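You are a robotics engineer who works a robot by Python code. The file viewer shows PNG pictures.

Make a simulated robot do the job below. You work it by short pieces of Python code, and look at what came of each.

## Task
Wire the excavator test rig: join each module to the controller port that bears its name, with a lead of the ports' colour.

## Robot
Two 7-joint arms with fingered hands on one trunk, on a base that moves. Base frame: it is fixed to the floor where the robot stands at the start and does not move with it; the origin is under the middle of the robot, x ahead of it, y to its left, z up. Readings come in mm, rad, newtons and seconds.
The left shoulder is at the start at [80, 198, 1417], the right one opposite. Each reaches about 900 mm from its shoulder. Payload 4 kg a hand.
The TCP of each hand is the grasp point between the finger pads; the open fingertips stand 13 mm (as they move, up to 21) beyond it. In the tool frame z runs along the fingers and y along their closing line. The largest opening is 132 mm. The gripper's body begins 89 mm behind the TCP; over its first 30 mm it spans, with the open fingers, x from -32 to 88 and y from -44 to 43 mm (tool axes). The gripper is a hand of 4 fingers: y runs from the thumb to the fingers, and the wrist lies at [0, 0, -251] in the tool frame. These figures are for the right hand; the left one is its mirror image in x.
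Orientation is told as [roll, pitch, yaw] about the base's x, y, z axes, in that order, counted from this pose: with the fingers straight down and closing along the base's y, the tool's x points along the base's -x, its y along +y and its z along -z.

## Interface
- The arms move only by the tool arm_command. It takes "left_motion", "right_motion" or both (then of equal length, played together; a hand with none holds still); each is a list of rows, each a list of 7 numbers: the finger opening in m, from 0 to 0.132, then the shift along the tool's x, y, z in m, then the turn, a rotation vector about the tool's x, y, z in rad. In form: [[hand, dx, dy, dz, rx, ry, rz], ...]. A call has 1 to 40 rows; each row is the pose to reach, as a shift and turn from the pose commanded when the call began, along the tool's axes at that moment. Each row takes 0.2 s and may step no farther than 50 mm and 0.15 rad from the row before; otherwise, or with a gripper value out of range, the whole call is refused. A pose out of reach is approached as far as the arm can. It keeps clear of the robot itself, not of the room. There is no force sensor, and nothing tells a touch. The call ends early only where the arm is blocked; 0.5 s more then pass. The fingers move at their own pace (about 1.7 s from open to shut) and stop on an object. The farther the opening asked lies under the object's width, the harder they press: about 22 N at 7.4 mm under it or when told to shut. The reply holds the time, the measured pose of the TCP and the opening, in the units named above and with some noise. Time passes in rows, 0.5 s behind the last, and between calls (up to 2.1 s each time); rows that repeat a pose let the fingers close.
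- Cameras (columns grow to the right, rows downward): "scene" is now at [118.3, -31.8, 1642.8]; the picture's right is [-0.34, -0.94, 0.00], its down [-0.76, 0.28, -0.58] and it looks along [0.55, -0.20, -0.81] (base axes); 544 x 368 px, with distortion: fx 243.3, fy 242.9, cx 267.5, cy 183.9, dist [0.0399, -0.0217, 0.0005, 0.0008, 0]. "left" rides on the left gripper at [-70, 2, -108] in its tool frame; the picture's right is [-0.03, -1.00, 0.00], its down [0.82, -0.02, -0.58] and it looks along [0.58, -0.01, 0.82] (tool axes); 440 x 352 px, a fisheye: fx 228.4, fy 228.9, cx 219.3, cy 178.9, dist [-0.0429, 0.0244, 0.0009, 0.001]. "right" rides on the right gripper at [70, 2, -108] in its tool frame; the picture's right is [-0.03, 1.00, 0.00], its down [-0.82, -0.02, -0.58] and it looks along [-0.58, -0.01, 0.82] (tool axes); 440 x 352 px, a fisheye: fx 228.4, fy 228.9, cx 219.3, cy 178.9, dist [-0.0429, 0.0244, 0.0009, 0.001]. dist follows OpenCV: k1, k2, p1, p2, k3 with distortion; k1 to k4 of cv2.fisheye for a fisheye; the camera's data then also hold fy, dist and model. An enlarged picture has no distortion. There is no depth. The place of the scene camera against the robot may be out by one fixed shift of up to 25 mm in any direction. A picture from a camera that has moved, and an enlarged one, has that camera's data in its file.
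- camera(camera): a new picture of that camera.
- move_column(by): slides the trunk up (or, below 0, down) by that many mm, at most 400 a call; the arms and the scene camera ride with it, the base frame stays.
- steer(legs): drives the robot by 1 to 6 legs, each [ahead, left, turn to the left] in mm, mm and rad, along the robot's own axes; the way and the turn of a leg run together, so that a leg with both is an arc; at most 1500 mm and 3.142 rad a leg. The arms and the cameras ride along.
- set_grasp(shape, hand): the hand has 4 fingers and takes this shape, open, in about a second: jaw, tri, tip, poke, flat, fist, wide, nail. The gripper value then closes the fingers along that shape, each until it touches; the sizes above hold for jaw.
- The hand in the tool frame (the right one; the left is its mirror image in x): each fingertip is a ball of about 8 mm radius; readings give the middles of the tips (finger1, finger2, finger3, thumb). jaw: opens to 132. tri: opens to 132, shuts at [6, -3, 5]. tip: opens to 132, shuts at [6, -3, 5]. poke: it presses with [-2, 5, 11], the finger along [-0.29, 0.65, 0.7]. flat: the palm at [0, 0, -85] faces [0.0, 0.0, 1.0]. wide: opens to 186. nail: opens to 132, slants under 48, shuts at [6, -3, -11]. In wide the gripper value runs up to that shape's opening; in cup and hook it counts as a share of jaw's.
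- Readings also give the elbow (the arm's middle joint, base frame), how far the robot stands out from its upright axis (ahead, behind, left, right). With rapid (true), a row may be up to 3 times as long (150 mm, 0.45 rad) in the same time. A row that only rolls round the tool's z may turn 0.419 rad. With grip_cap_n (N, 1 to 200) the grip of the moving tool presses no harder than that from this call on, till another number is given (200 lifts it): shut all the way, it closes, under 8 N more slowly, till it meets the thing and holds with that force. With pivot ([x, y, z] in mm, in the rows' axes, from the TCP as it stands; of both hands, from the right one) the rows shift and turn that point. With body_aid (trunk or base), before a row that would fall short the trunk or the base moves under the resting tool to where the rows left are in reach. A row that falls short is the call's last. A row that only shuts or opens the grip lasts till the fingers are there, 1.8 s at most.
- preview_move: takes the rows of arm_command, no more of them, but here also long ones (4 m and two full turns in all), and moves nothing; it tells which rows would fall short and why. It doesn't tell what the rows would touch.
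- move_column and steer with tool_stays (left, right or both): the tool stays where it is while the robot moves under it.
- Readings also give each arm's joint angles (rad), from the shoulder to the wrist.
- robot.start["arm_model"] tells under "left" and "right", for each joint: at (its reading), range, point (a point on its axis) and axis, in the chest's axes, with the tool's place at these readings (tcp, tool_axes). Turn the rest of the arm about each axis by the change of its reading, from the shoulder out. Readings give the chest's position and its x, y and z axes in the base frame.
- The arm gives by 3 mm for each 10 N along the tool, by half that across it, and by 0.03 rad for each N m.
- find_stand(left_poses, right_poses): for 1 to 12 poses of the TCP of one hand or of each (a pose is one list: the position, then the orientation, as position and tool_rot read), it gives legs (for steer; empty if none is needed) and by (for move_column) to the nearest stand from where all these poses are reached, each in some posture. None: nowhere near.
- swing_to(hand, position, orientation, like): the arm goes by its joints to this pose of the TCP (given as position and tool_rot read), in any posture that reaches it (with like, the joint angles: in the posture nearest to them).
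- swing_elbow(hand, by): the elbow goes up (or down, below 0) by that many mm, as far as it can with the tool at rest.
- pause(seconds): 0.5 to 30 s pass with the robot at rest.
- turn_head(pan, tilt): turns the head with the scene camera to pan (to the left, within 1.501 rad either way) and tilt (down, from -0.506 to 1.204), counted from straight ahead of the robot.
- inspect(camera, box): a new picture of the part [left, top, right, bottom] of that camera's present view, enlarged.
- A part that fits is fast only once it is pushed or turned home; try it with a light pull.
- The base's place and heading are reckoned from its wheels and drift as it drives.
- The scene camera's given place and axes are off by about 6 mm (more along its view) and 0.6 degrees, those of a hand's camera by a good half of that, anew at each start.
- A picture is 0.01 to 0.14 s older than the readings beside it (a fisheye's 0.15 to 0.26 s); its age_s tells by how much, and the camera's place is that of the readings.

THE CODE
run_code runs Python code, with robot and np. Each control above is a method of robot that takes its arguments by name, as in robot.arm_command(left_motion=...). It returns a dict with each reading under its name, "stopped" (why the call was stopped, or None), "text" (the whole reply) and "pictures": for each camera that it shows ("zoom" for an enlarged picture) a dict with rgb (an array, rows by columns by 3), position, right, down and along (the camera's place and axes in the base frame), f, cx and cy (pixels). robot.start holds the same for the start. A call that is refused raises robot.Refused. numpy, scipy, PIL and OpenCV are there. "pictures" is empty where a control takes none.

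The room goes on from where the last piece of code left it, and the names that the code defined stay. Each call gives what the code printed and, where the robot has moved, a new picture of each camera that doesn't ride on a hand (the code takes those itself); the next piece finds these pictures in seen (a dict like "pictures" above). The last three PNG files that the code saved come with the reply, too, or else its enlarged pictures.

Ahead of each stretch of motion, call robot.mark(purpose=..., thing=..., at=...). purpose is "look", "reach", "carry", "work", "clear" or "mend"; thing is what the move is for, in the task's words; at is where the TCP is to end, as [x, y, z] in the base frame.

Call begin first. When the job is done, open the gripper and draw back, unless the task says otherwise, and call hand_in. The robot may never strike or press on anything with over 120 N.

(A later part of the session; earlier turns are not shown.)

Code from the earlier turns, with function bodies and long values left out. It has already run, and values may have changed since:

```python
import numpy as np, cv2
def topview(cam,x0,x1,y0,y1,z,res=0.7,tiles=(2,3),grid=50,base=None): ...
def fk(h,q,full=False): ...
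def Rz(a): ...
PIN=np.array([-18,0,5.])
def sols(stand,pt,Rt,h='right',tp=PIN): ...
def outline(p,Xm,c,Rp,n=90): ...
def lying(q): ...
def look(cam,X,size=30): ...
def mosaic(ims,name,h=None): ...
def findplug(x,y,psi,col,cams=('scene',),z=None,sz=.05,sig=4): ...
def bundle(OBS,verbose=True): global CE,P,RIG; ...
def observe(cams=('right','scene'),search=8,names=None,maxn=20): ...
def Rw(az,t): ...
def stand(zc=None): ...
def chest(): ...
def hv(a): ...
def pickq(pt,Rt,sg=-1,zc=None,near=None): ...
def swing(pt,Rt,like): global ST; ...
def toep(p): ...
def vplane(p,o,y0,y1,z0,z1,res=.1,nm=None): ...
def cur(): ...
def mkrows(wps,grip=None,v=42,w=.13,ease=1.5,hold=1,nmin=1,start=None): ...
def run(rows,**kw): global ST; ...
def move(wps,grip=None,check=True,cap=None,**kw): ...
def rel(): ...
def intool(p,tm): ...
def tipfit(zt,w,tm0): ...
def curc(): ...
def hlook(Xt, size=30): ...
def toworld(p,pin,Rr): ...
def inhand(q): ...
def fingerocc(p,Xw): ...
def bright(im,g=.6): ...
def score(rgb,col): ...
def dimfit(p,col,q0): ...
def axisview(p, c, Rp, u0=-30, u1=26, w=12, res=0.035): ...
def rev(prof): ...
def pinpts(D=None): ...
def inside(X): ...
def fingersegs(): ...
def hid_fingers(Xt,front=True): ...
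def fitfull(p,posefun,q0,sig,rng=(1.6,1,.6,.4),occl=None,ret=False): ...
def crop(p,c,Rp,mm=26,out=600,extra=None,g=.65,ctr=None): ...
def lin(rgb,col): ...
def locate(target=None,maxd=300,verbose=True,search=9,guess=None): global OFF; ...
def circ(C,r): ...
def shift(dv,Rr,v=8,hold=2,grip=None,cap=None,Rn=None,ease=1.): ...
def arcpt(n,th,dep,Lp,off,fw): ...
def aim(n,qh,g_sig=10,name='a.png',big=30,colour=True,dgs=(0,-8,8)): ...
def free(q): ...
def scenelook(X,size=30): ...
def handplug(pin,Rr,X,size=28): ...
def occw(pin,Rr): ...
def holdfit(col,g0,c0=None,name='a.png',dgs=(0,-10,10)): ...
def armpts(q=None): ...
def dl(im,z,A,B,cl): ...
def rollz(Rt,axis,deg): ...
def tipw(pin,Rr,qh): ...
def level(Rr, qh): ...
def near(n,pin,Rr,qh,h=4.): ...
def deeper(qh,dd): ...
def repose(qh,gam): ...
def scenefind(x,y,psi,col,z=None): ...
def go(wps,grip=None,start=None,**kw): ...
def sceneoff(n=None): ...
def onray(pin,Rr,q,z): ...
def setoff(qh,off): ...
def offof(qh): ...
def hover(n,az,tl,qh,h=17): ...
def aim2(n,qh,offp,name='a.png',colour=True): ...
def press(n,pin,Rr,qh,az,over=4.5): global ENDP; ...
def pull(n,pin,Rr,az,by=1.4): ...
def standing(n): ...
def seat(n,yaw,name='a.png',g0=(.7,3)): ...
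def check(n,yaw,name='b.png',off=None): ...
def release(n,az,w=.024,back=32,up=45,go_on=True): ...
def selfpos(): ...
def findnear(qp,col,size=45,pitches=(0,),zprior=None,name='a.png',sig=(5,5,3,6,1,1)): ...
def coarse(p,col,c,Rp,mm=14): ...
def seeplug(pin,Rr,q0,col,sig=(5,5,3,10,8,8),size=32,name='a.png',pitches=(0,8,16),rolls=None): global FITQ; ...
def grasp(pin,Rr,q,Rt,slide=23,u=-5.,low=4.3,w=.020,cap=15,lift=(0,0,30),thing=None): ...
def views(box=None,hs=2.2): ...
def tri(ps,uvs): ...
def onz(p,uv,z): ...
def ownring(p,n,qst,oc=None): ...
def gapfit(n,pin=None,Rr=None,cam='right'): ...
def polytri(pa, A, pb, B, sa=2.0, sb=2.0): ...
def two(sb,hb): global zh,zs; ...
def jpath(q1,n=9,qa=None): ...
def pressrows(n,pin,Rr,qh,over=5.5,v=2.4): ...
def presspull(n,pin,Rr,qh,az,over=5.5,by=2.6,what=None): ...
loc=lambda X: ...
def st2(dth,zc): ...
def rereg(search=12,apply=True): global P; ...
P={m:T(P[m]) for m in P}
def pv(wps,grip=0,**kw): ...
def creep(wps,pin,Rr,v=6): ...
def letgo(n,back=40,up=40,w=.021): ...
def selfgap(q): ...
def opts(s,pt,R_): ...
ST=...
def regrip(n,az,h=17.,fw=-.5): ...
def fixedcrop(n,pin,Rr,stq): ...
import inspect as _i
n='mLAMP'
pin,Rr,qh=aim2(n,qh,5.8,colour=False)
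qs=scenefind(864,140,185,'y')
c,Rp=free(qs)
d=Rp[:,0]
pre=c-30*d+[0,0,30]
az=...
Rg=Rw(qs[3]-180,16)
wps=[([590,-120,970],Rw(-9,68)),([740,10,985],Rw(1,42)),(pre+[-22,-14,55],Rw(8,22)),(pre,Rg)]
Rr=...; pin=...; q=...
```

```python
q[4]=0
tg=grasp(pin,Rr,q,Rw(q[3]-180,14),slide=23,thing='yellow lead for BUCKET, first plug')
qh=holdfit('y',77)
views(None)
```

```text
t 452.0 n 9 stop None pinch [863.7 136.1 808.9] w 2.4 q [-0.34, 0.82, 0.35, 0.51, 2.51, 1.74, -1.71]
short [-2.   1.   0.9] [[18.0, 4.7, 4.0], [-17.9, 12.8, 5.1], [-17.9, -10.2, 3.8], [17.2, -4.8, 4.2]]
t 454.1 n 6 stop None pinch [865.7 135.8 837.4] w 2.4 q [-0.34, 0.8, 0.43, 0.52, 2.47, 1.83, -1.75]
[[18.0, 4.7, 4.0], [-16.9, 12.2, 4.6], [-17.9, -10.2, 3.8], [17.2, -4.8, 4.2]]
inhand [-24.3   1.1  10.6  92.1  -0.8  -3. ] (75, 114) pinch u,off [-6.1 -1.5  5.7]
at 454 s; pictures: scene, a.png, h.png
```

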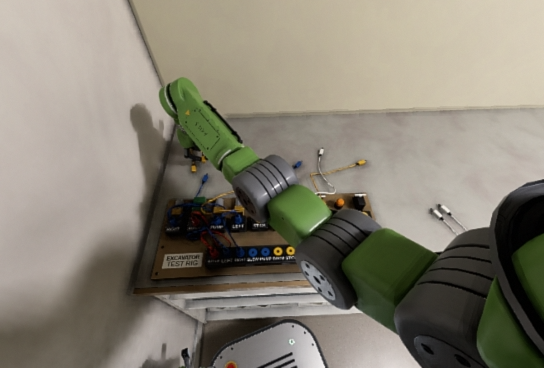

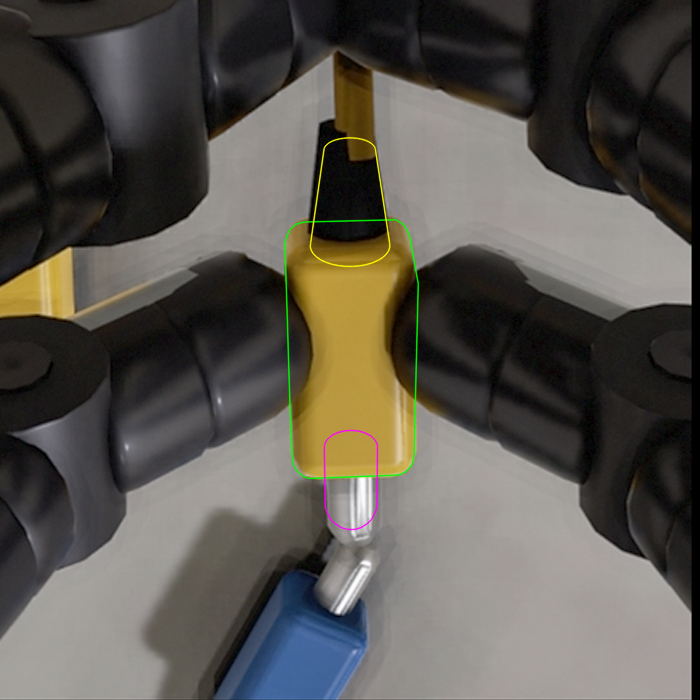

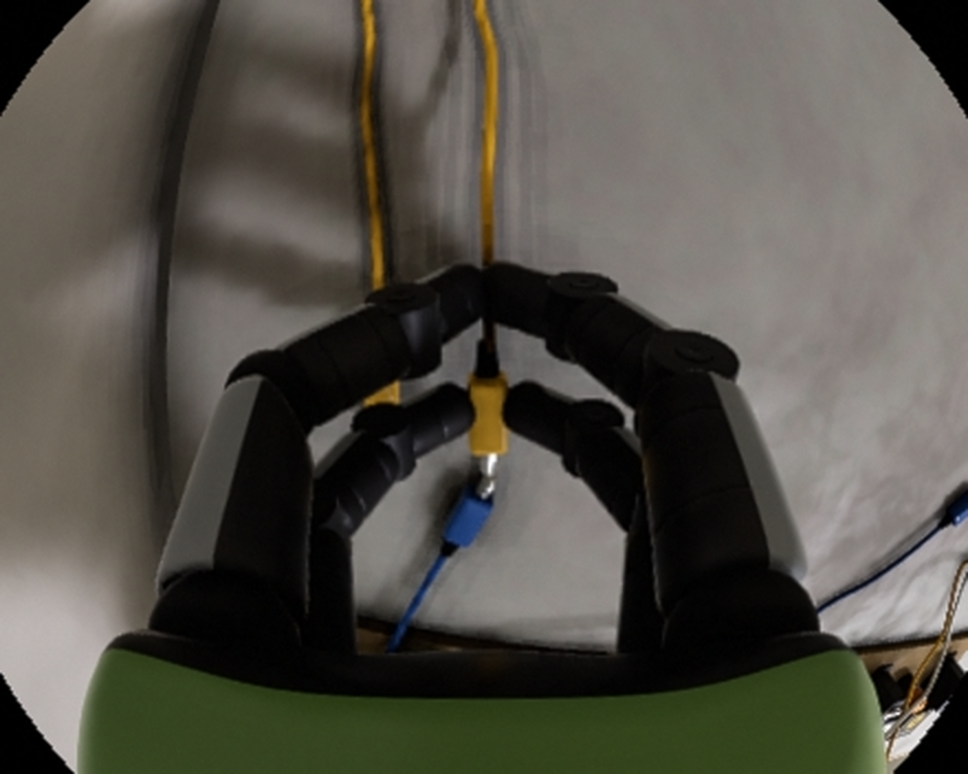

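```python
qh=holdfit('y',103,dgs=(0,-5,5))
for az in(-35,-45,-55):
  for t in (78,82):print(az,t,opts(stand(),P['mBUCKET']+[0,0,17],Rw(az,t)))
for pt,az,t in [([860,100,950],5,32),([850,60,1060],0,55),([830,0,1170],-10,78),([800,-250,1180],-35,80),([740,-460,1175],-45,80),([740,-460,1130],-45,80),([680,-400,1020],-45,80)]:
    print(pt,az,t,opts(stand(),np.array(pt,float),Rw(az,t)))
```

```text
inhand [-23.6   1.   10.7 102.6  -0.3  -3.7] (95, 121) pinch u,off [-4.3 -1.5  6.7]
-35 78 0.19 [-0.0, -0.8, -0.0, 2.4, 1.6, 1.0, -0.4] y-198,-198         0.02 [-0.0, -1.0, 0.4, 2.2, -1.1, -1.0, -3.0] y-198,-198        
-35 82 0.14 [-0.0, -1.0, 0.3, 2.1, 1.4, 1.0, -0.2] y-203,-207          0.14 [-0.0, -1.0, 0.3, 2.1, -1.2, -1.0, -2.8] y-203,-207        
-45 78 0.29 [-0.2, -0.9, 0.3, 2.2, 1.4, 1.5, -0.5] y-225,-238          0.18 [-0.2, -0.9, 0.3, 2.2, -0.9, -1.5, -2.8] y-225,-238        
-45 82 0.32 [-0.3, -0.8, 0.3, 2.1, 1.3, 1.5, -0.5] y-229,-245          0.27 [-0.3, -0.8, 0.3, 2.1, -1.0, -1.5, -2.7] y-229,-245        
-55 78 0.37 [-0.3, -0.6, 0.1, 2.2, 1.2, 1.8, -0.7] y-225,-239          0.32 [-0.3, -0.8, 0.5, 2.0, -0.8, -1.8, -2.7] y-232,-239        
-55 82 0.39 [-0.3, -0.6, 0.0, 2.2, 1.1, 1.8, -0.7] y-226,-243          0.37 [-0.3, -0.8, 0.4, 2.0, -0.9, -1.8, -2.6] y-234,-242        
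[860, 100, 950] 5 32 0.70 [-0.4, 0.6, 0.4, 1.2, 2.1, 2.2, -2.0] y-166,-110           0.43 [-0.4, 0.3, 1.2, 0.5, 0.3, -1.8, 2.6] y-180,-121           
[850, 60, 1060] 0 55 0.86 [-0.4, 0.3, 0.8, 1.5, 2.0, 2.0, -1.9] y-179,-114           0.43 [-0.4, 0.1, 1.1, 1.2, 0.1, -1.9, 2.6] y-190,-123           
[830, 0, 1170] -10 78 0.80 [-0.5, 0.2, 0.7, 1.8, 1.7, 1.8, -1.8] y-179,-108           0.56 [-0.5, 0.4, 0.5, 1.9, -0.3, -1.8, 2.4] y-170,-102          
[800, -250, 1180] -35 80 0.69 [-0.1, -0.0, 1.0, 1.8, 1.7, 1.8, -1.8] y-197,-189          0.59 [-0.1, 0.1, 0.8, 1.9, -0.3, -1.8, 2.4] y-197,-189          
[740, -460, 1175] -45 80 0.62 [0.6, -0.2, 1.0, 1.9, 2.2, 1.7, -1.9] y-182,-265           0.62 [0.6, -0.2, 1.0, 1.9, 0.1, -1.7, 2.2] y-182,-265           
[740, -460, 1130] -45 80 0.58 [0.6, -0.3, 1.0, 1.9, 2.3, 1.5, -1.8] y-169,-244           0.65 [0.6, -0.3, 1.0, 1.9, 0.0, -1.5, 2.2] y-169,-244           
[680, -400, 1020] -45 80 0.37 [0.4, -0.7, 0.7, 2.2, 2.1, 1.2, -1.4] y-155,-172           0.37 [0.4, -0.7, 0.7, 2.2, -0.4, -1.2, 2.4] y-155,-172
at 454 s; pictures: a.png
```

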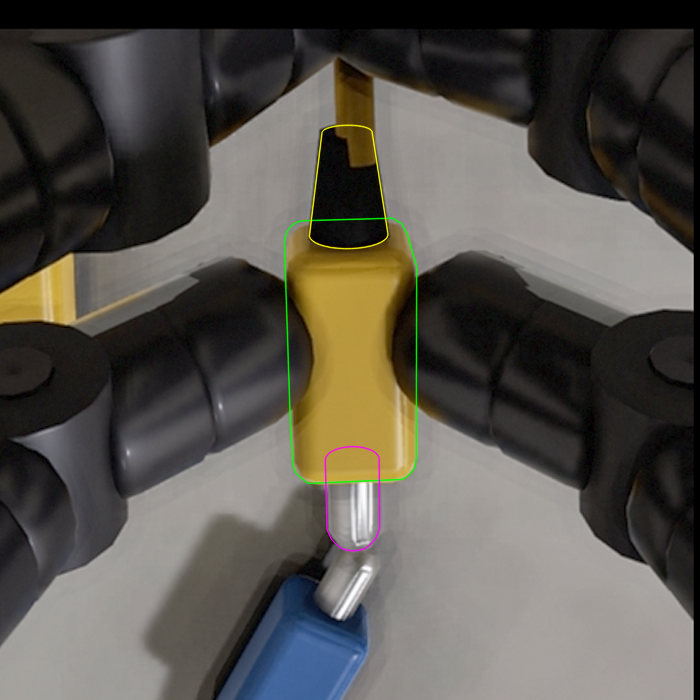

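```python
wps=[([866,132,935],Rw(8,30)),([852,118,1060],Rw(6,56)),([838,85,1170],Rw(0,78)),([828,-20,1192],Rw(-10,80)),([805,-250,1192],Rw(-32,80)),([772,-510,1168],Rw(-46,80))]
robot.mark(purpose='carry',thing='yellow lead for BUCKET, first plug',at=(P['mBUCKET']+[0,0,17]-Rw(-45,81)@PIN).tolist())
if pv(wps,0,v=32,w=.11):
    go(wps,0,v=32,w=.11,hold=3)
    print(ST['right_fingertips'])
    views([220,60,500,250])
```

```text
33 every row is in reach
t 461.9 n 35 stop None pinch [ 771.6 -509.2 1169.6] w 2.4 q [0.67, -0.09, 1.06, 1.67, 2.35, 1.52, -1.85]
[[18.0, 4.7, 4.0], [-16.9, 12.2, 4.6], [-17.9, -10.2, 3.8], [17.2, -4.8, 4.2]]
at 464 s; pictures: scene, z.png, h.png
```

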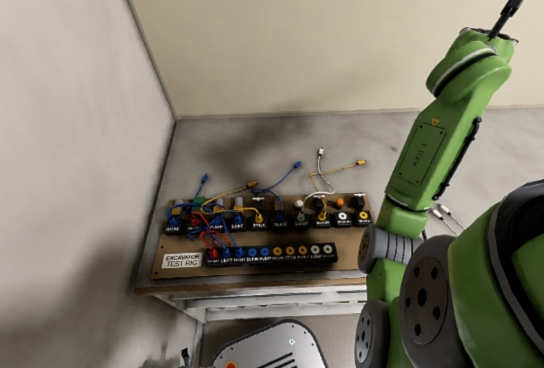

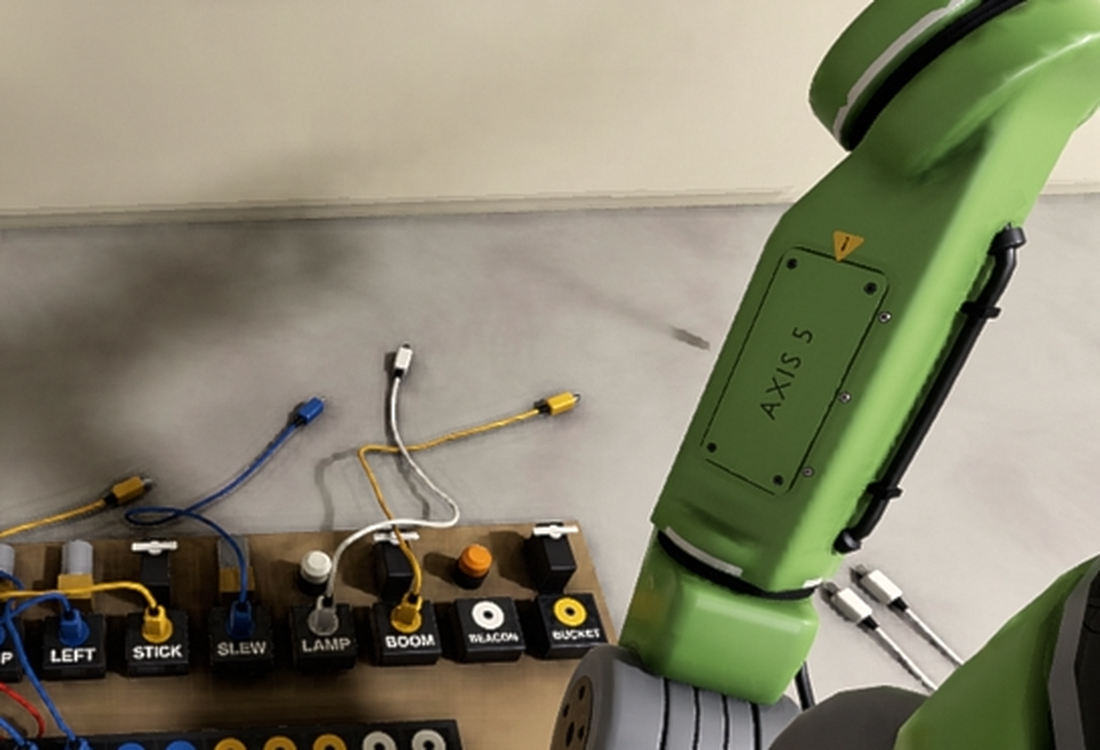

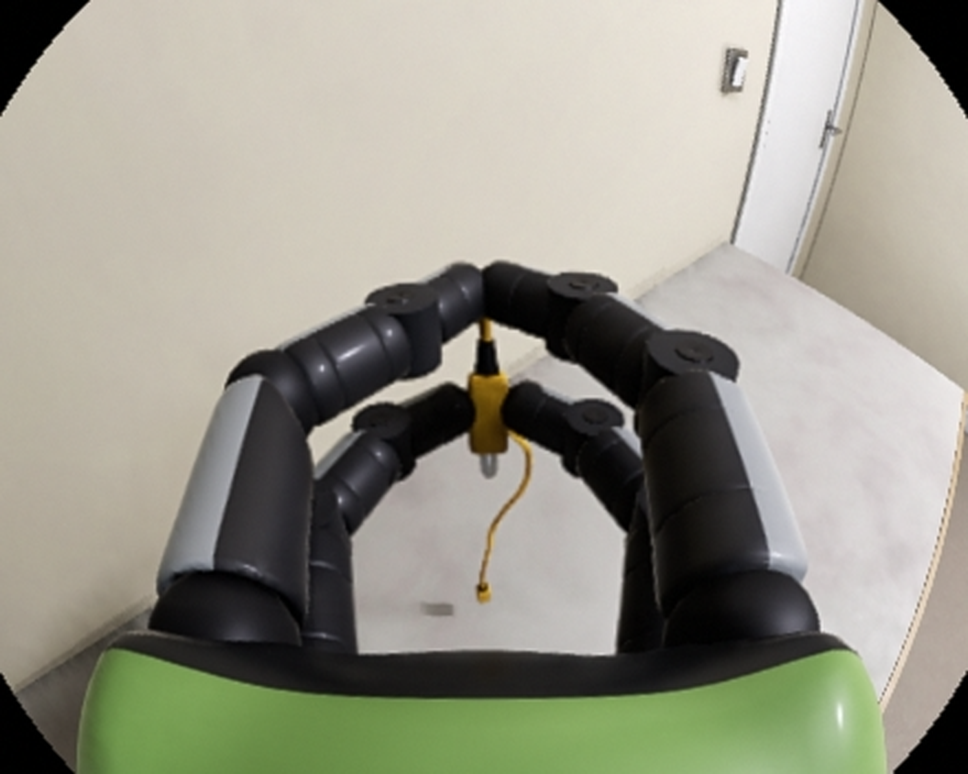

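```python
n='mBUCKET'
for az in(-46,-55,-62):
  for pt in [[768,-506,1128],[725,-450,1070],[670,-380,1000],[615,-322,925]]:
    print(pt,az,opts(stand(),np.array(pt,float),Rw(az,80))[:64])
print(selfgap(ST['right_joint angles']))
```

```text
[768, -506, 1128] -46 0.53 [0.7, 0.1, 0.6, 2.0, 2.3, 1.5, -1.8] y-204,-286            
[725, -450, 1070] -46 0.61 [0.5, -0.5, 0.9, 2.0, 2.3, 1.3, -1.6] y-156,-210           
[670, -380, 1000] -46 0.38 [0.3, -0.8, 0.7, 2.2, 1.9, 1.2, -1.2] y-164,-173           
[615, -322, 925] -46 0.29 [-0.1, -0.9, 0.5, 2.3, 1.5, 1.4, -0.8] y-210,-214          
[768, -506, 1128] -55 0.79 [0.6, -0.0, 0.9, 1.7, 2.1, 1.5, -1.7] y-193,-270           
[725, -450, 1070] -55 0.68 [0.4, -0.4, 0.9, 1.9, 1.9, 1.4, -1.5] y-170,-217           
[670, -380, 1000] -55 0.44 [0.2, -0.7, 0.8, 2.0, 1.6, 1.4, -1.1] y-179,-188           
[615, -322, 925] -55 0.38 [-0.2, -0.8, 0.5, 2.1, 1.3, 1.7, -0.9] y-219,-220          
[768, -506, 1128] -62 0.82 [0.5, 0.1, 0.7, 1.7, 1.9, 1.6, -1.6] y-203,-272            
[725, -450, 1070] -62 0.73 [0.4, -0.3, 0.9, 1.8, 1.7, 1.6, -1.4] y-180,-222           
[670, -380, 1000] -62 0.54 [0.1, -0.5, 0.7, 2.0, 1.4, 1.6, -1.2] y-188,-195           
[615, -322, 925] -62 0.46 [-0.2, -0.6, 0.5, 2.1, 1.1, 1.9, -1.0] y-217,-215          
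(array([  66., -188., -167.]), array([ 190., -287., -231.]))
at 464 s; pictures: none, as the robot has not moved
```

```python
az=-48
tg,Rt=hover(n,az,81,qh)
wps=[([768,-504,1130],Rw(-52,80)),([724,-448,1072],Rw(-55,80)),([668,-378,1002],Rw(-55,80)),([610,-318,922],Rw(-50,81)),(tg+[0,0,14],Rt),(tg,Rt)]
go(wps,0,v=21,w=.07,hold=2)
pin,Rr,qh=aim2(n,qh,6.2)
views([300,130,480,250],None)
```

```text
t 470.8 n 24 stop None pinch [ 597.6 -308.1  870.4] w 2.4 q [-0.28, -0.87, 0.42, 2.1, 1.27, 1.6, -0.59]
inhand [-24.    1.   11.  105.6   0.2  -1.7] (115, 126) pinch u,off [-4.1 -1.2  7.4] | axis [-0.28  0.3  -0.91] tilt 24.3 tip-port [-2.8  5.  17.7] pinch-port [-0.   3.5 42.3] OFF [-2.8  1.4 -2.2]
  blended off 6.6 tip-port [-3.2  5.5 18.3]
at 471 s; pictures: scene, a.png, z.png
```

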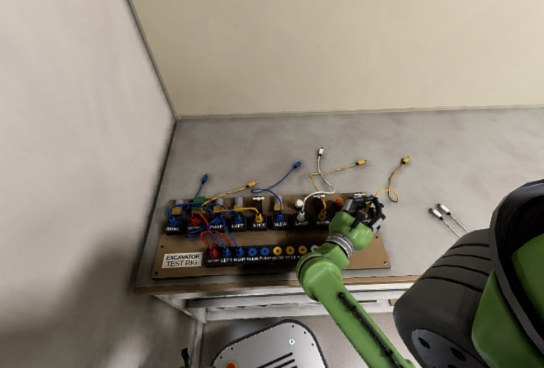

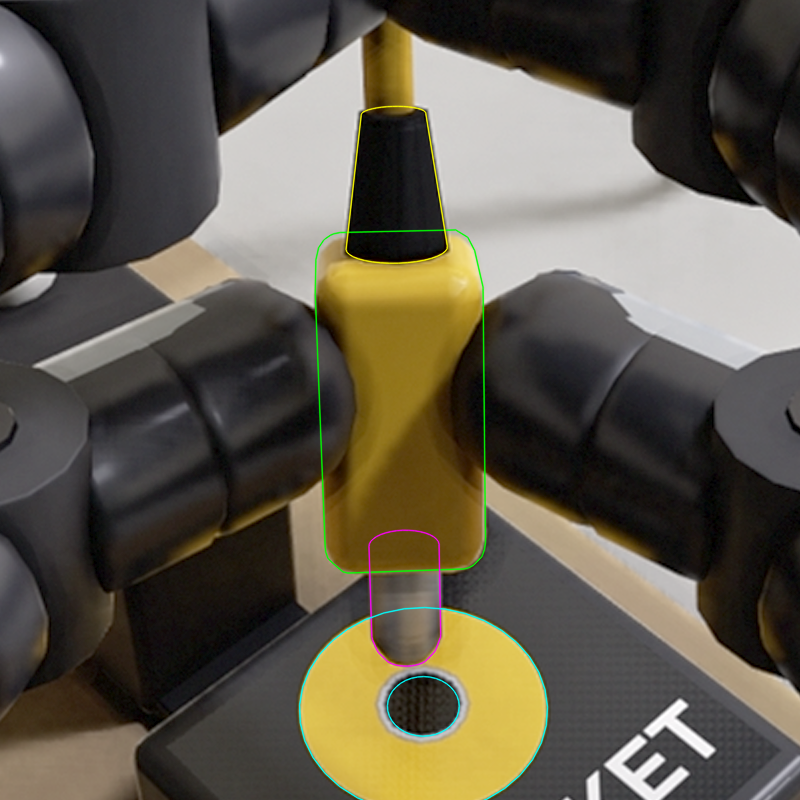

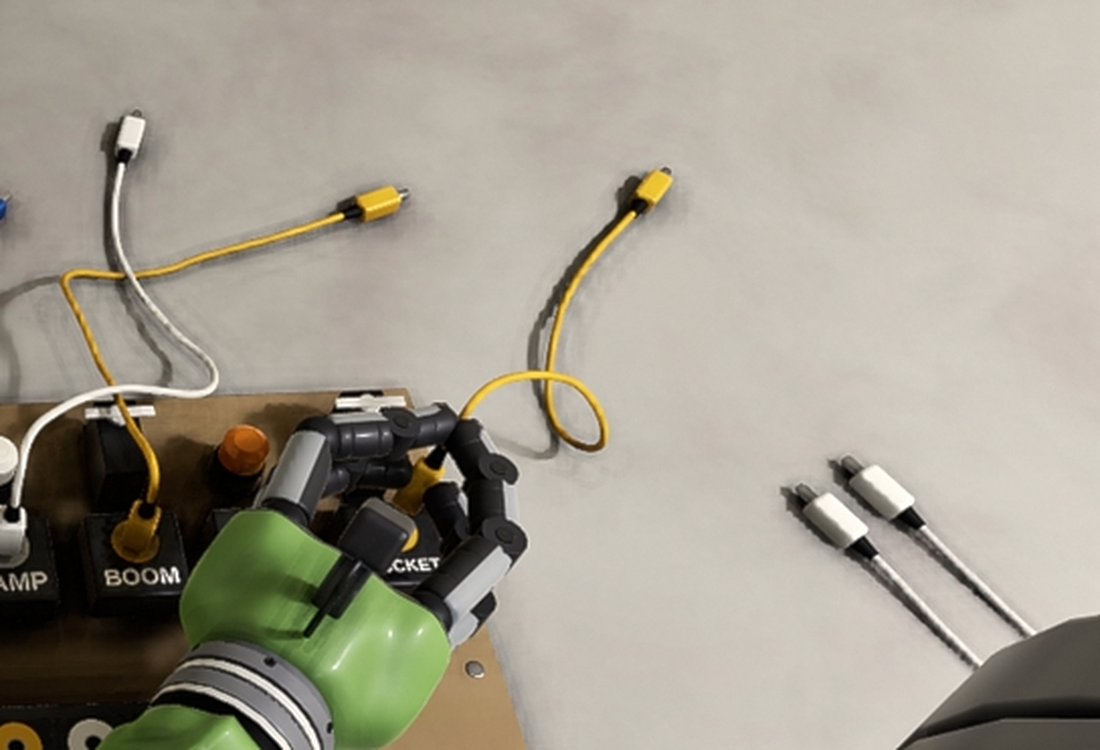

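```python
Rn=level(Rw(az,83),qh);t_,_=tipw(np.zeros(3),Rn,qh);tg=P[n]+[0,0,4]-t_
run(mkrows([(tg*[1,1,0]*.9+pin*[.1,.1,0]+[0,0,.5*(tg[2]+pin[2])],Rn),(tg,Rn)],v=6,w=.03,hold=2,start=(pin,Rr),ease=1))
pin,Rr,qh=aim2(n,qh,6.6,colour=False)
views(None)
```

```text
t 472.1 n 6 stop None pinch [ 600.  -312.6  857. ] w 2.4 q [-0.24, -0.85, 0.39, 2.05, 1.25, 1.55, -0.51]
inhand [-23.6   0.9  10.6 105.3  -0.4  -2.4] (115, 124) pinch u,off [-3.9 -1.2  6.8] | axis [-0.25  0.29 -0.92] tilt 22.7 tip-port [ 0.2 -0.6  2.9] pinch-port [ 2.6 -2.1 27.1] OFF [-3.7  0.5 -2. ]
  blended off 6.7 tip-port [ 0.1 -0.5  3. ]
at 472 s; pictures: scene, a.png, h.png
```

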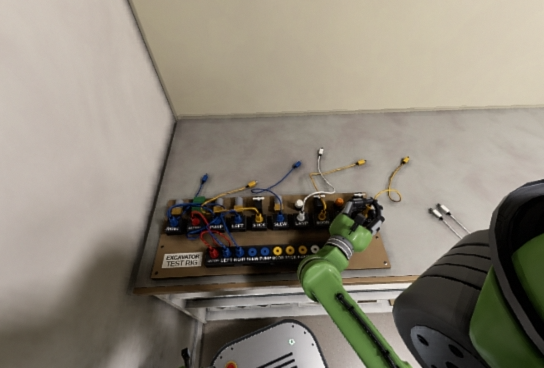

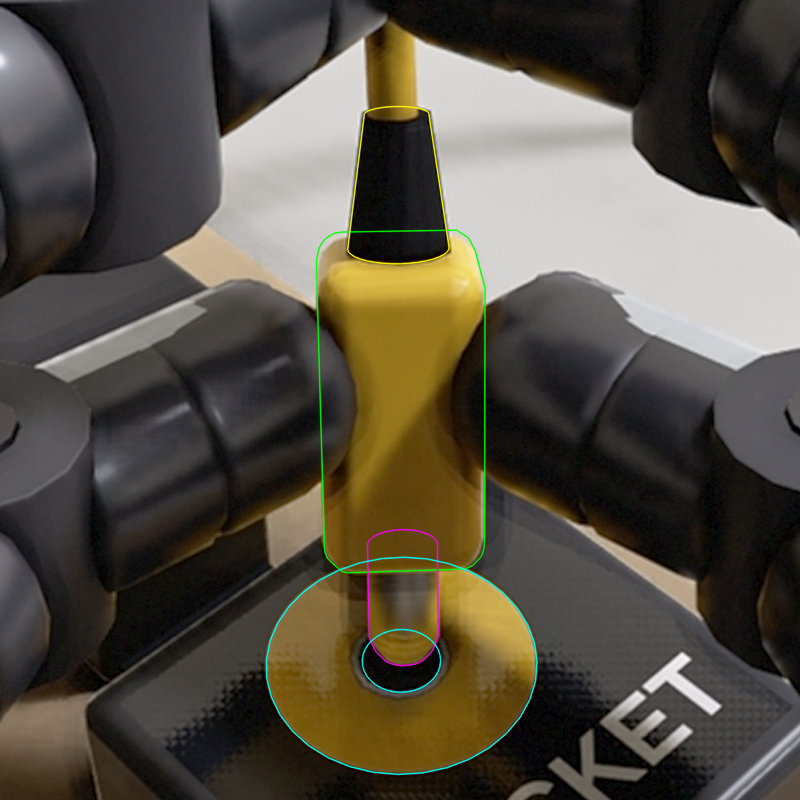

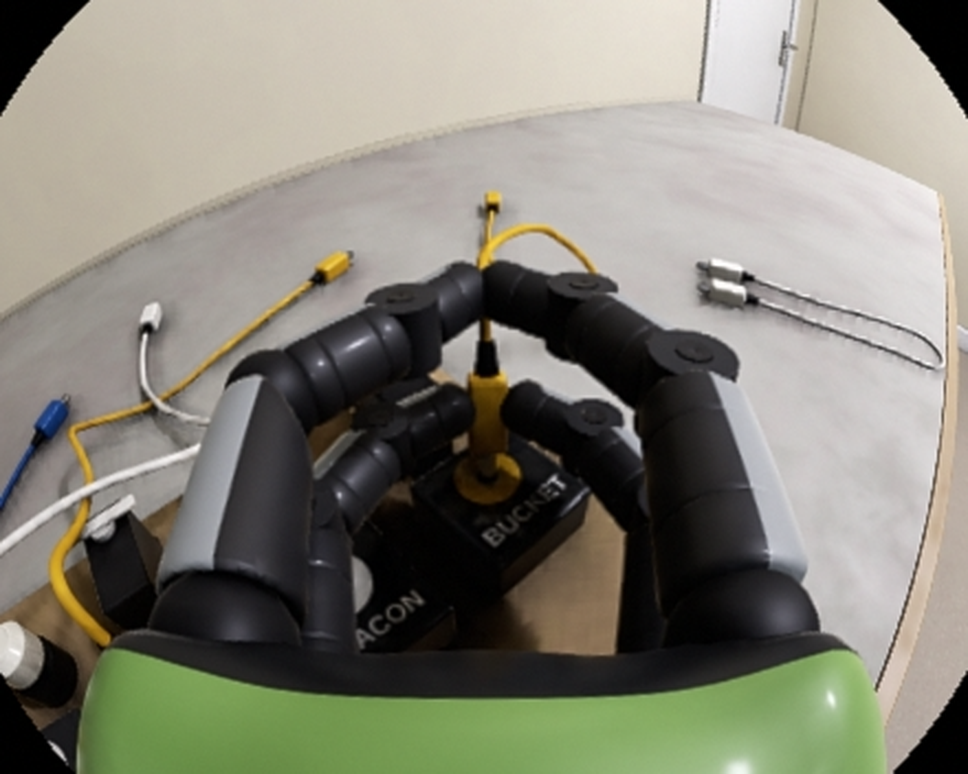

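```python
g,pin,Rr=presspull(n,pin,Rr,qh,az,what='yellow plug in the BUCKET module')
```

```text
t 474.6 n 12 stop None pinch [ 593.3 -306.3  845.2] w 2.4 q [-0.32, -0.84, 0.37, 2.01, 1.19, 1.62, -0.48]
seat gap 0.13 [-47.9  -0.4  -0.5] (78, 105) pinch-port [-4.   5.8 15.8]
short of command [-0.2  0.1  4.5] [[18.0, 4.7, 4.0], [-18.5, 11.8, 4.1], [-17.9, -10.2, 3.8], [18.0, -3.9, 3.5]]
t 475.7 n 5 stop None pinch [ 592.8 -305.7  846.5] w 2.4 q [-0.32, -0.85, 0.38, 2.03, 1.2, 1.63, -0.5]
seat gap 0.32 [-48.8  -0.4  -0.3] (79, 105) pinch-port [-3.6  5.3 16.4]
pull mm 1.94 hand rose 0.66
at 476 s; pictures: scene, b.png
```

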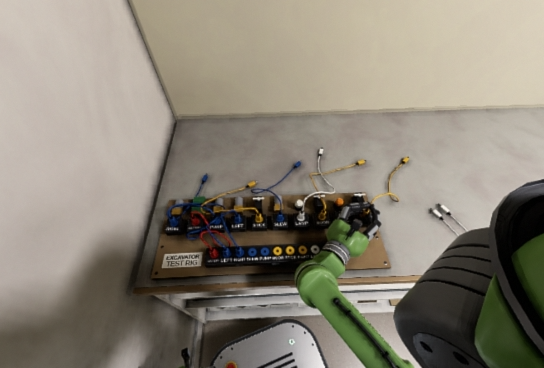

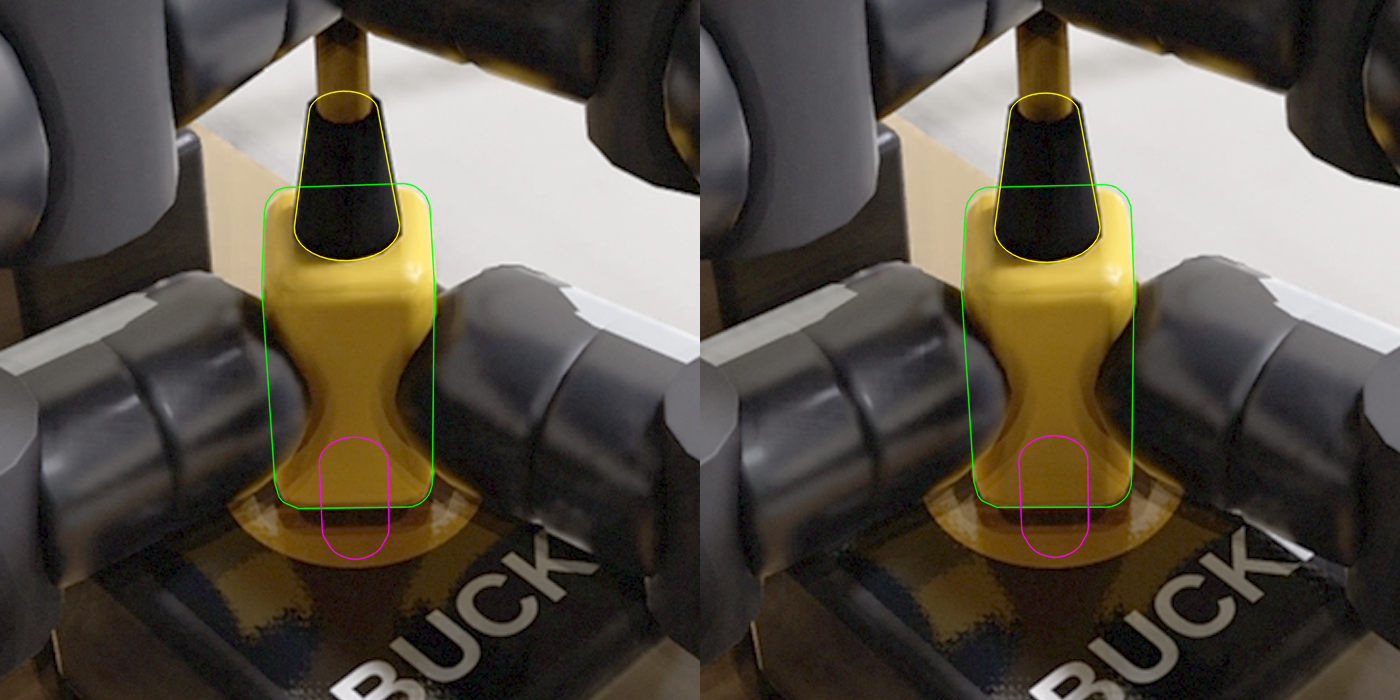

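```python
letgo(n,back=32,up=50)
s0=stand();print(s0)
bd=hv(-95.5)
def stn(sh,h,zc=1207):return (191+bd[0]*sh,-10+bd[1]*sh,h,zc)
def o2(s,pt,R_,sg=-1):
    S_=[t for t in sols(s,np.array(pt,float),R_) if t[1][5]*sg>0]
    if not S_:return '-'.ljust(58)
    b_=S_[0];g=selfgap(b_[1]);return ('%.2f %s y%d,%d'%(b_[0],np.round(b_[1],1).tolist(),g[0][1],g[1][1])).ljust(58)
for sh,h in[(0,.211),(40,.211),(0,.05),(0,-.1)]:
    s=stn(sh,h);print('stance',sh,h)
    for m in['cSLEW','cPUMP']:print('  ',m,*[o2(s,P[m]+[0,0,17],Rw(a,78)) for a in(55,64)])
    print('   B1b',*[o2(s,[804,141,807],Rw(160,t)) for t in(0,-8)])
    print('   SLEWb',*[o2(s,[820,-169,807],Rw(130,t)) for t in(3,-4)])
```

```text
t 477.9 n 6 stop None pinch [ 572.2 -281.3  900.3] w 21.4 q [-0.56, -0.93, 0.48, 2.15, 1.04, 1.99, -0.78]
(188.6, -8.8, np.float64(0.2111631753793588), 1213.4)
stance 0 0.211
   cSLEW 0.24 [0.3, -0.9, 0.1, 2.3, 1.7, -1.2, 0.4] y-161,-136      0.23 [0.4, -0.9, 0.4, 2.1, 1.8, -1.6, 0.6] y-142,-119     
   cPUMP 0.20 [0.7, -1.0, 0.2, 2.3, 1.9, -1.7, 0.5] y-113,-63       0.31 [0.7, -0.8, 0.2, 2.3, 2.0, -2.0, 0.7] y-123,-81      
   B1b 0.60 [-0.4, 0.8, 0.2, 0.8, 0.8, -2.3, 0.2] y-152,-89       0.66 [-0.4, 0.6, 0.5, 0.7, 0.6, -2.1, 0.2] y-157,-85      
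   SLEWb 0.49 [0.2, 0.2, 1.1, 0.5, 0.9, -2.3, 0.2] y-203,-231       0.58 [0.1, 0.1, 1.1, 0.7, 0.8, -2.3, 0.2] y-199,-219      
stance 40 0.211
   cSLEW 0.17 [-0.2, -1.0, 0.3, 2.2, 1.4, -0.7, 0.5] y-222,-235     0.24 [0.1, -0.7, 0.1, 2.3, 1.6, -1.2, 0.6] y-188,-181     
   cPUMP 0.23 [0.2, -0.9, 0.2, 2.3, 1.6, -1.1, 0.4] y-173,-157      0.23 [0.4, -0.9, 0.4, 2.1, 1.8, -1.5, 0.5] y-150,-130     
   B1b 0.47 [-0.4, 1.0, 0.0, 0.7, 0.7, -2.1, 0.2] y-136,-66       0.67 [-0.5, 0.8, 0.2, 0.7, 0.6, -2.1, 0.2] y-139,-61      
   SLEWb 0.49 [0.1, 0.2, 1.0, 0.5, 0.9, -2.3, 0.3] y-201,-217       0.57 [0.0, 0.2, 1.0, 0.7, 0.8, -2.3, 0.3] y-198,-205      
stance 0 0.05
   cSLEW 0.25 [-0.1, -0.9, 0.3, 2.2, 1.5, -1.0, 0.5] y-204,-208     0.31 [0.1, -0.8, 0.4, 2.1, 1.7, -1.4, 0.6] y-184,-180     
   cPUMP 0.26 [0.2, -0.9, 0.3, 2.2, 1.7, -1.4, 0.5] y-166,-150      0.31 [0.3, -0.7, 0.1, 2.3, 1.9, -1.7, 0.7] y-164,-145     
   B1b 0.46 [-0.6, 1.1, 0.0, 0.6, 0.7, -2.0, 0.1] y-120,-34       0.54 [-0.6, 0.8, 0.3, 0.6, 0.5, -2.0, 0.1] y-128,-33      
   SLEWb 0.54 [-0.0, 0.4, 0.8, 0.6, 0.9, -2.3, 0.2] y-196,-193      0.58 [-0.1, 0.3, 0.8, 0.7, 0.8, -2.3, 0.2] y-194,-182     
stance 0 -0.1
   cSLEW 0.31 [-0.3, -0.8, 0.4, 2.1, 1.5, -1.0, 0.6] y-229,-239     0.41 [-0.1, -0.7, 0.4, 2.0, 1.7, -1.4, 0.6] y-210,-213    
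   cPUMP 0.32 [-0.0, -0.8, 0.3, 2.1, 1.6, -1.3, 0.6] y-201,-202     0.41 [0.1, -0.7, 0.4, 2.0, 1.8, -1.6, 0.7] y-189,-187     
   B1b -                                                          0.32 [-0.7, 1.2, -0.1, 0.3, 0.4, -1.7, -0.1] y-91,22      
   SLEWb 0.55 [-0.2, 0.6, 0.5, 0.7, 0.9, -2.3, 0.2] y-179,-148      0.60 [-0.2, 0.5, 0.7, 0.6, 0.7, -2.2, 0.2] y-179,-140
at 478 s; pictures: scene
```

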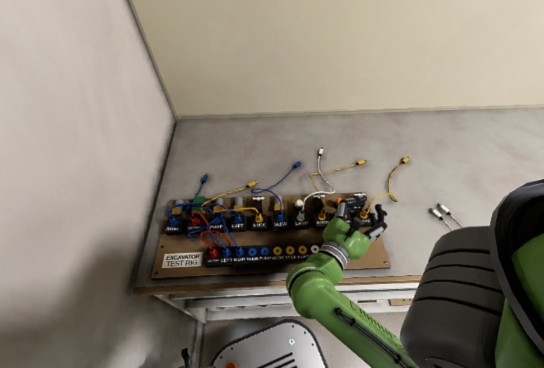

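```python
def o3(s,pt,R_,sg=-1):
    S_=[t for t in sols(s,np.array(pt,float),R_) if t[1][5]*sg>0]
    if not S_:return '-'.ljust(78)
    b_=S_[0];g=selfgap(b_[1]);return ('%.2f %s %s %s'%(b_[0],np.round(b_[1],1).tolist(),g[0].astype(int).tolist(),g[1].astype(int).tolist())).replace(', ',',').ljust(78)
print('Y1 pick',selfgap([-0.33, 1.04, 0.18, 0.4, 2.54, 1.63, -1.66]))
for sh,h in[(75,.211),(55,.13),(35,.05)]:
    s=stn(sh,h);print('stance',sh,h)
    for m in['cSLEW','cPUMP']:print('  ',m,*[o3(s,P[m]+[0,0,17],Rw(a,78)) for a in(64,)])
    for t in(0,-8):print('   B1b',t,o3(s,[804,141,807],Rw(160,t)),o3(s,[780,150,835],Rw(160,t)))
topview('scene',480,920,-620,280,803,res=.65)[0].save('a.png')
```

```text
Y1 pick (array([ 215., -150.,  -84.]), array([ 376.,  -95., -108.]))
stance 75 0.211
   cSLEW 0.35 [-0.2,-0.8,0.3,2.2,1.4,-0.9,0.6] [-42,-219,-116] [-96,-229,-279]         
   cPUMP 0.25 [0.1,-0.7,0.1,2.3,1.6,-1.2,0.6] [-35,-190,-124] [-110,-186,-279]         
   B1b 0 -                                                                              0.47 [-0.5,1.1,0.0,0.6,0.7,-2.1,0.2] [207,-123,-77] [351,-40,-120]            
   B1b -8 0.42 [-0.5,1.0,0.1,0.5,0.5,-1.9,0.1] [201,-124,-86] [345,-38,-122]             0.58 [-0.6,0.9,0.2,0.6,0.6,-2.1,0.3] [189,-125,-103] [329,-34,-140]           
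stance 55 0.13
   cSLEW 0.32 [-0.2,-0.8,0.4,2.1,1.5,-1.0,0.6] [-45,-216,-113] [-88,-223,-279]         
   cPUMP 0.35 [0.1,-0.8,0.3,2.2,1.7,-1.3,0.6] [-43,-188,-116] [-98,-183,-279]          
   B1b 0 -                                                                              0.41 [-0.6,1.1,0.1,0.4,0.7,-2.0,0.2] [202,-116,-79] [344,-24,-104]            
   B1b -8 0.45 [-0.6,1.1,0.0,0.5,0.5,-1.9,0.1] [200,-115,-80] [338,-22,-122]             0.59 [-0.6,0.9,0.2,0.6,0.6,-2.1,0.2] [186,-118,-100] [322,-20,-140]           
stance 35 0.05
   cSLEW 0.34 [-0.1,-0.7,0.2,2.2,1.5,-1.2,0.6] [-27,-211,-131] [-79,-217,-294]         
   cPUMP 0.31 [0.1,-0.8,0.4,2.1,1.7,-1.4,0.6] [-48,-186,-111] [-85,-183,-279]          
   B1b 0 -                                                                              0.45 [-0.6,1.1,0.0,0.5,0.7,-2.0,0.1] [200,-108,-72] [336,-9,-105]             
   B1b -8 0.39 [-0.6,1.1,-0.1,0.5,0.5,-1.9,0.1] [199,-106,-72] [330,-8,-122]             0.61 [-0.7,1.0,0.2,0.6,0.6,-2.1,0.2] [184,-111,-97] [313,-7,-140]
at 478 s; pictures: a.png
```

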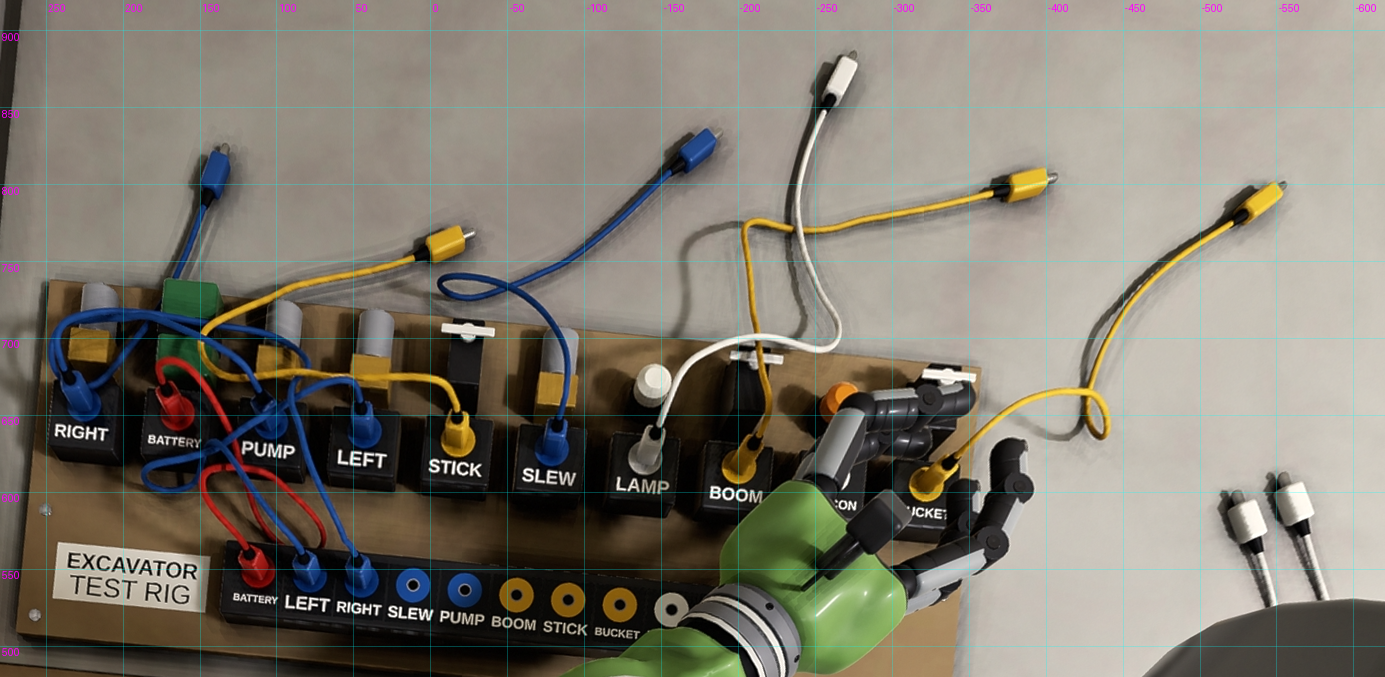

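```python
for sh,h in[(72,.211),(52,.13)]:
  for zc in(1207,1180,1150):
    s=stn(sh,h,zc);print('stance',sh,h,zc)
    print('  ',*[o3(s,P[m]+[0,0,17],Rw(64,78)) for m in['cSLEW','cPUMP']])
    print('   B1b',o3(s,[804,141,807],Rw(160,1)),o3(s,[790,146,835],Rw(160,1)))
```

```text
stance 72 0.211 1207
   0.35 [-0.2,-0.8,0.2,2.2,1.4,-0.9,0.6] [-41,-216,-117] [-98,-225,-279]          0.24 [0.1,-0.7,0.1,2.3,1.6,-1.2,0.6] [-34,-187,-125] [-110,-181,-279]         
   B1b -                                                                              0.45 [-0.5,1.1,0.0,0.5,0.7,-2.0,0.2] [211,-125,-71] [359,-44,-104]            
stance 72 0.211 1180
   0.23 [-0.2,-0.8,0.2,2.3,1.4,-1.0,0.7] [-35,-215,-123] [-97,-225,-282]          0.26 [0.1,-0.9,0.3,2.3,1.6,-1.2,0.6] [-52,-186,-106] [-110,-181,-267]         
   B1b 0.32 [-0.5,1.3,-0.1,0.4,0.6,-1.9,0.1] [221,-123,-47] [371,-45,-75]             0.40 [-0.5,1.2,-0.1,0.6,0.8,-2.2,0.3] [213,-123,-66] [359,-44,-108]           
stance 72 0.211 1150
   0.23 [-0.2,-0.9,0.5,2.3,1.3,-1.0,0.8] [-54,-218,-101] [-96,-225,-268]          0.22 [0.1,-0.9,0.3,2.3,1.5,-1.3,0.7] [-52,-186,-106] [-109,-181,-268]         
   B1b 0.35 [-0.5,1.2,0.1,0.4,0.7,-2.0,0.2] [217,-125,-59] [369,-46,-75]              0.53 [-0.5,1.1,0.1,0.6,0.8,-2.3,0.3] [211,-125,-71] [360,-43,-93]             
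stance 52 0.13 1207
   0.32 [-0.1,-0.8,0.4,2.1,1.5,-1.0,0.6] [-45,-214,-113] [-90,-220,-279]          0.35 [0.1,-0.8,0.3,2.2,1.7,-1.3,0.6] [-43,-185,-116] [-98,-179,-279]          
   B1b -                                                                              0.33 [-0.6,1.2,0.1,0.4,0.7,-2.0,0.1] [208,-116,-67] [353,-27,-89]             
stance 52 0.13 1180
   0.31 [-0.1,-0.8,0.3,2.3,1.5,-1.1,0.7] [-41,-213,-118] [-89,-219,-282]          0.24 [0.1,-0.8,0.2,2.3,1.6,-1.4,0.7] [-37,-185,-122] [-98,-179,-282]          
   B1b -                                                                              0.44 [-0.6,1.1,0.1,0.5,0.7,-2.1,0.2] [208,-117,-69] [352,-28,-93]             
stance 52 0.13 1150
   0.24 [-0.1,-0.8,0.3,2.3,1.4,-1.1,0.8] [-41,-213,-117] [-86,-219,-283]          0.23 [0.1,-0.9,0.5,2.3,1.6,-1.4,0.7] [-56,-184,-101] [-96,-179,-268]          
   B1b 0.30 [-0.5,1.3,-0.1,0.5,0.7,-2.0,0.1] [217,-115,-42] [363,-29,-75]             0.43 [-0.6,1.2,-0.0,0.6,0.8,-2.3,0.3] [210,-115,-61] [354,-26,-93]
at 478 s; pictures: none, as the robot has not moved
```

```python
qs=scenefind(823,-173,-50,'b')
s1=stn(76,.211,1172)
c,Rp=free(qs);d=Rp[:,0]
qa=np.array(ST['right_joint angles']);Rb=Rz(.211)
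def jp(s,qa,q1,n=9):
    c0=np.array([s[0],s[1],s[3]]);Rc=Rz(s[2])
    for u in np.linspace(0,1,n):
        p,Rr_,pts,_=fk('right',qa+(q1-qa)*u,True);print((c0+Rc@(p+Rr_@PIN)).round(),'z',np.round(Rc@Rr_[:,2],2).tolist(),'wrist',(c0+Rc@pts[5]).round(),'elbow',(c0+Rc@pts[3]).round())
pt=c-30*d+[0,0,120];Rt=Rw(qs[3]+180,3)
S_=[t for t in sols(s1,pt,Rt) if t[1][5]<0];S_.sort(key=lambda t:np.abs(t[1]-qa).sum()-3*min(t[0],.4));q1=S_[0][1];print(q1.round(2),S_[0][0])
jp(s1,qa,q1)
```

```text
scene plug [ 822.1 -172.2  802.7  -50.3    0.6    0.6] (116, 155)
[-0.02  0.38  1.39  0.23  1.23 -2.73  0.74] 0.12745453103467153
[ 564. -358.  859.] z [0.66, -0.74, -0.13] wrist [ 395. -171.  909.] elbow [ 175. -385.  906.]
[ 675. -259.  920.] z [0.87, -0.47, 0.17] wrist [ 451. -135.  895.] elbow [ 217. -334.  880.]
[ 760. -129.  964.] z [0.94, -0.07, 0.33] wrist [ 513. -106.  897.] elbow [ 267. -287.  871.]
[812.   1. 980.] z [0.88, 0.36, 0.31] wrist [578. -85. 916.] elbow [ 321. -249.  878.]
[833.  96. 963.] z [0.71, 0.7, 0.11] wrist [642. -76. 950.] elbow [ 376. -221.  900.]
[831. 132. 927.] z [0.47, 0.85, -0.22] wrist [700. -78. 996.] elbow [ 426. -204.  935.]
[818.  96. 892.] z [0.24, 0.78, -0.59] wrist [ 747.  -92. 1052.] elbow [ 468. -198.  980.]
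[806.  -5. 884.] z [0.06, 0.48, -0.88] wrist [ 781. -115. 1115.] elbow [ 499. -202. 1031.]
[ 803. -149.  923.] z [-0.03, 0.04, -1.0] wrist [ 800. -145. 1180.] elbow [ 515. -212. 1085.]
at 478 s; pictures: 1977_zoom.png
```

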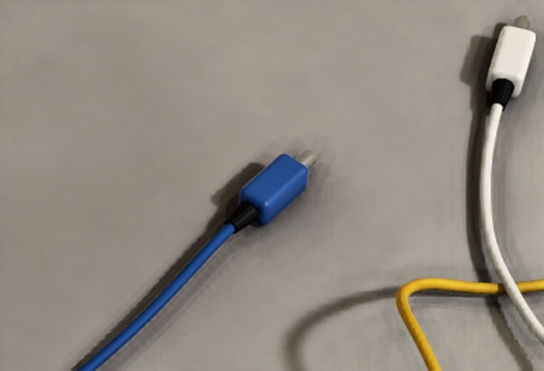

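```python
L1=np.array([625,-270,1020.]);RL=Rw(-32,74)
pv([([575,-280,950],Rw(-44,80)),(L1,RL)],.02)
qL=pickq(L1,RL,1,near=qa);print(qL.round(2))
for pt,Rt in[([720,-140,1020],Rw(65,55)),([760,-150,1000],Rw(90,35)),([780,-150,980],Rw(110,20))]:
    S_=[t for t in sols(s1,np.array(pt,float),Rt) if t[1][5]<0];S_.sort(key=lambda t:np.abs(t[1]-qL).sum()-3*min(t[0],.4));q1=S_[0][1];print(pt,q1.round(2),round(S_[0][0],2))
    jp(s1,qL,q1,7)
```

```text
6 every row is in reach
[-0.15 -0.95  0.73  2.47  1.77  1.53 -1.32]
[720, -140, 1020] [ 0.39 -0.22  1.28  1.44  1.95 -2.46  1.87] 0.38
[ 620. -347.  979.] z [0.82, -0.51, -0.28] wrist [ 415. -219. 1067.] elbow [ 172. -311.  903.]
[ 692. -314. 1115.] z [0.89, -0.38, 0.26] wrist [ 459. -218. 1065.] elbow [ 216. -286.  890.]
[ 712. -227. 1224.] z [0.77, -0.03, 0.64] wrist [ 504. -225. 1073.] elbow [ 263. -269.  887.]
[ 699. -120. 1259.] z [0.55, 0.44, 0.71] wrist [ 547. -239. 1089.] elbow [ 311. -261.  894.]
[ 685.  -45. 1209.] z [0.36, 0.82, 0.43] wrist [ 584. -261. 1113.] elbow [ 356. -262.  908.]
[ 692.  -46. 1110.] z [0.29, 0.95, -0.07] wrist [ 615. -289. 1145.] elbow [ 395. -270.  930.]
[ 720. -140. 1020.] z [0.35, 0.74, -0.57] wrist [ 636. -321. 1182.] elbow [ 428. -284.  959.]
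Traceback (most recent call last):
  File "code235", line 6, in <module>
    S_=[t for t in sols(s1,np.array(pt,float),Rt) if t[1][5]<0];S_.sort(key=lambda t:np.abs(t[1]-qL).sum()-3*min(t[0],.4));q1=S_[0][1];print(pt,q1.round(2),round(S_[0][0],2))
                                                                                                                              ~~^^^
IndexError: list index out of range
at 478 s; pictures: scene
```

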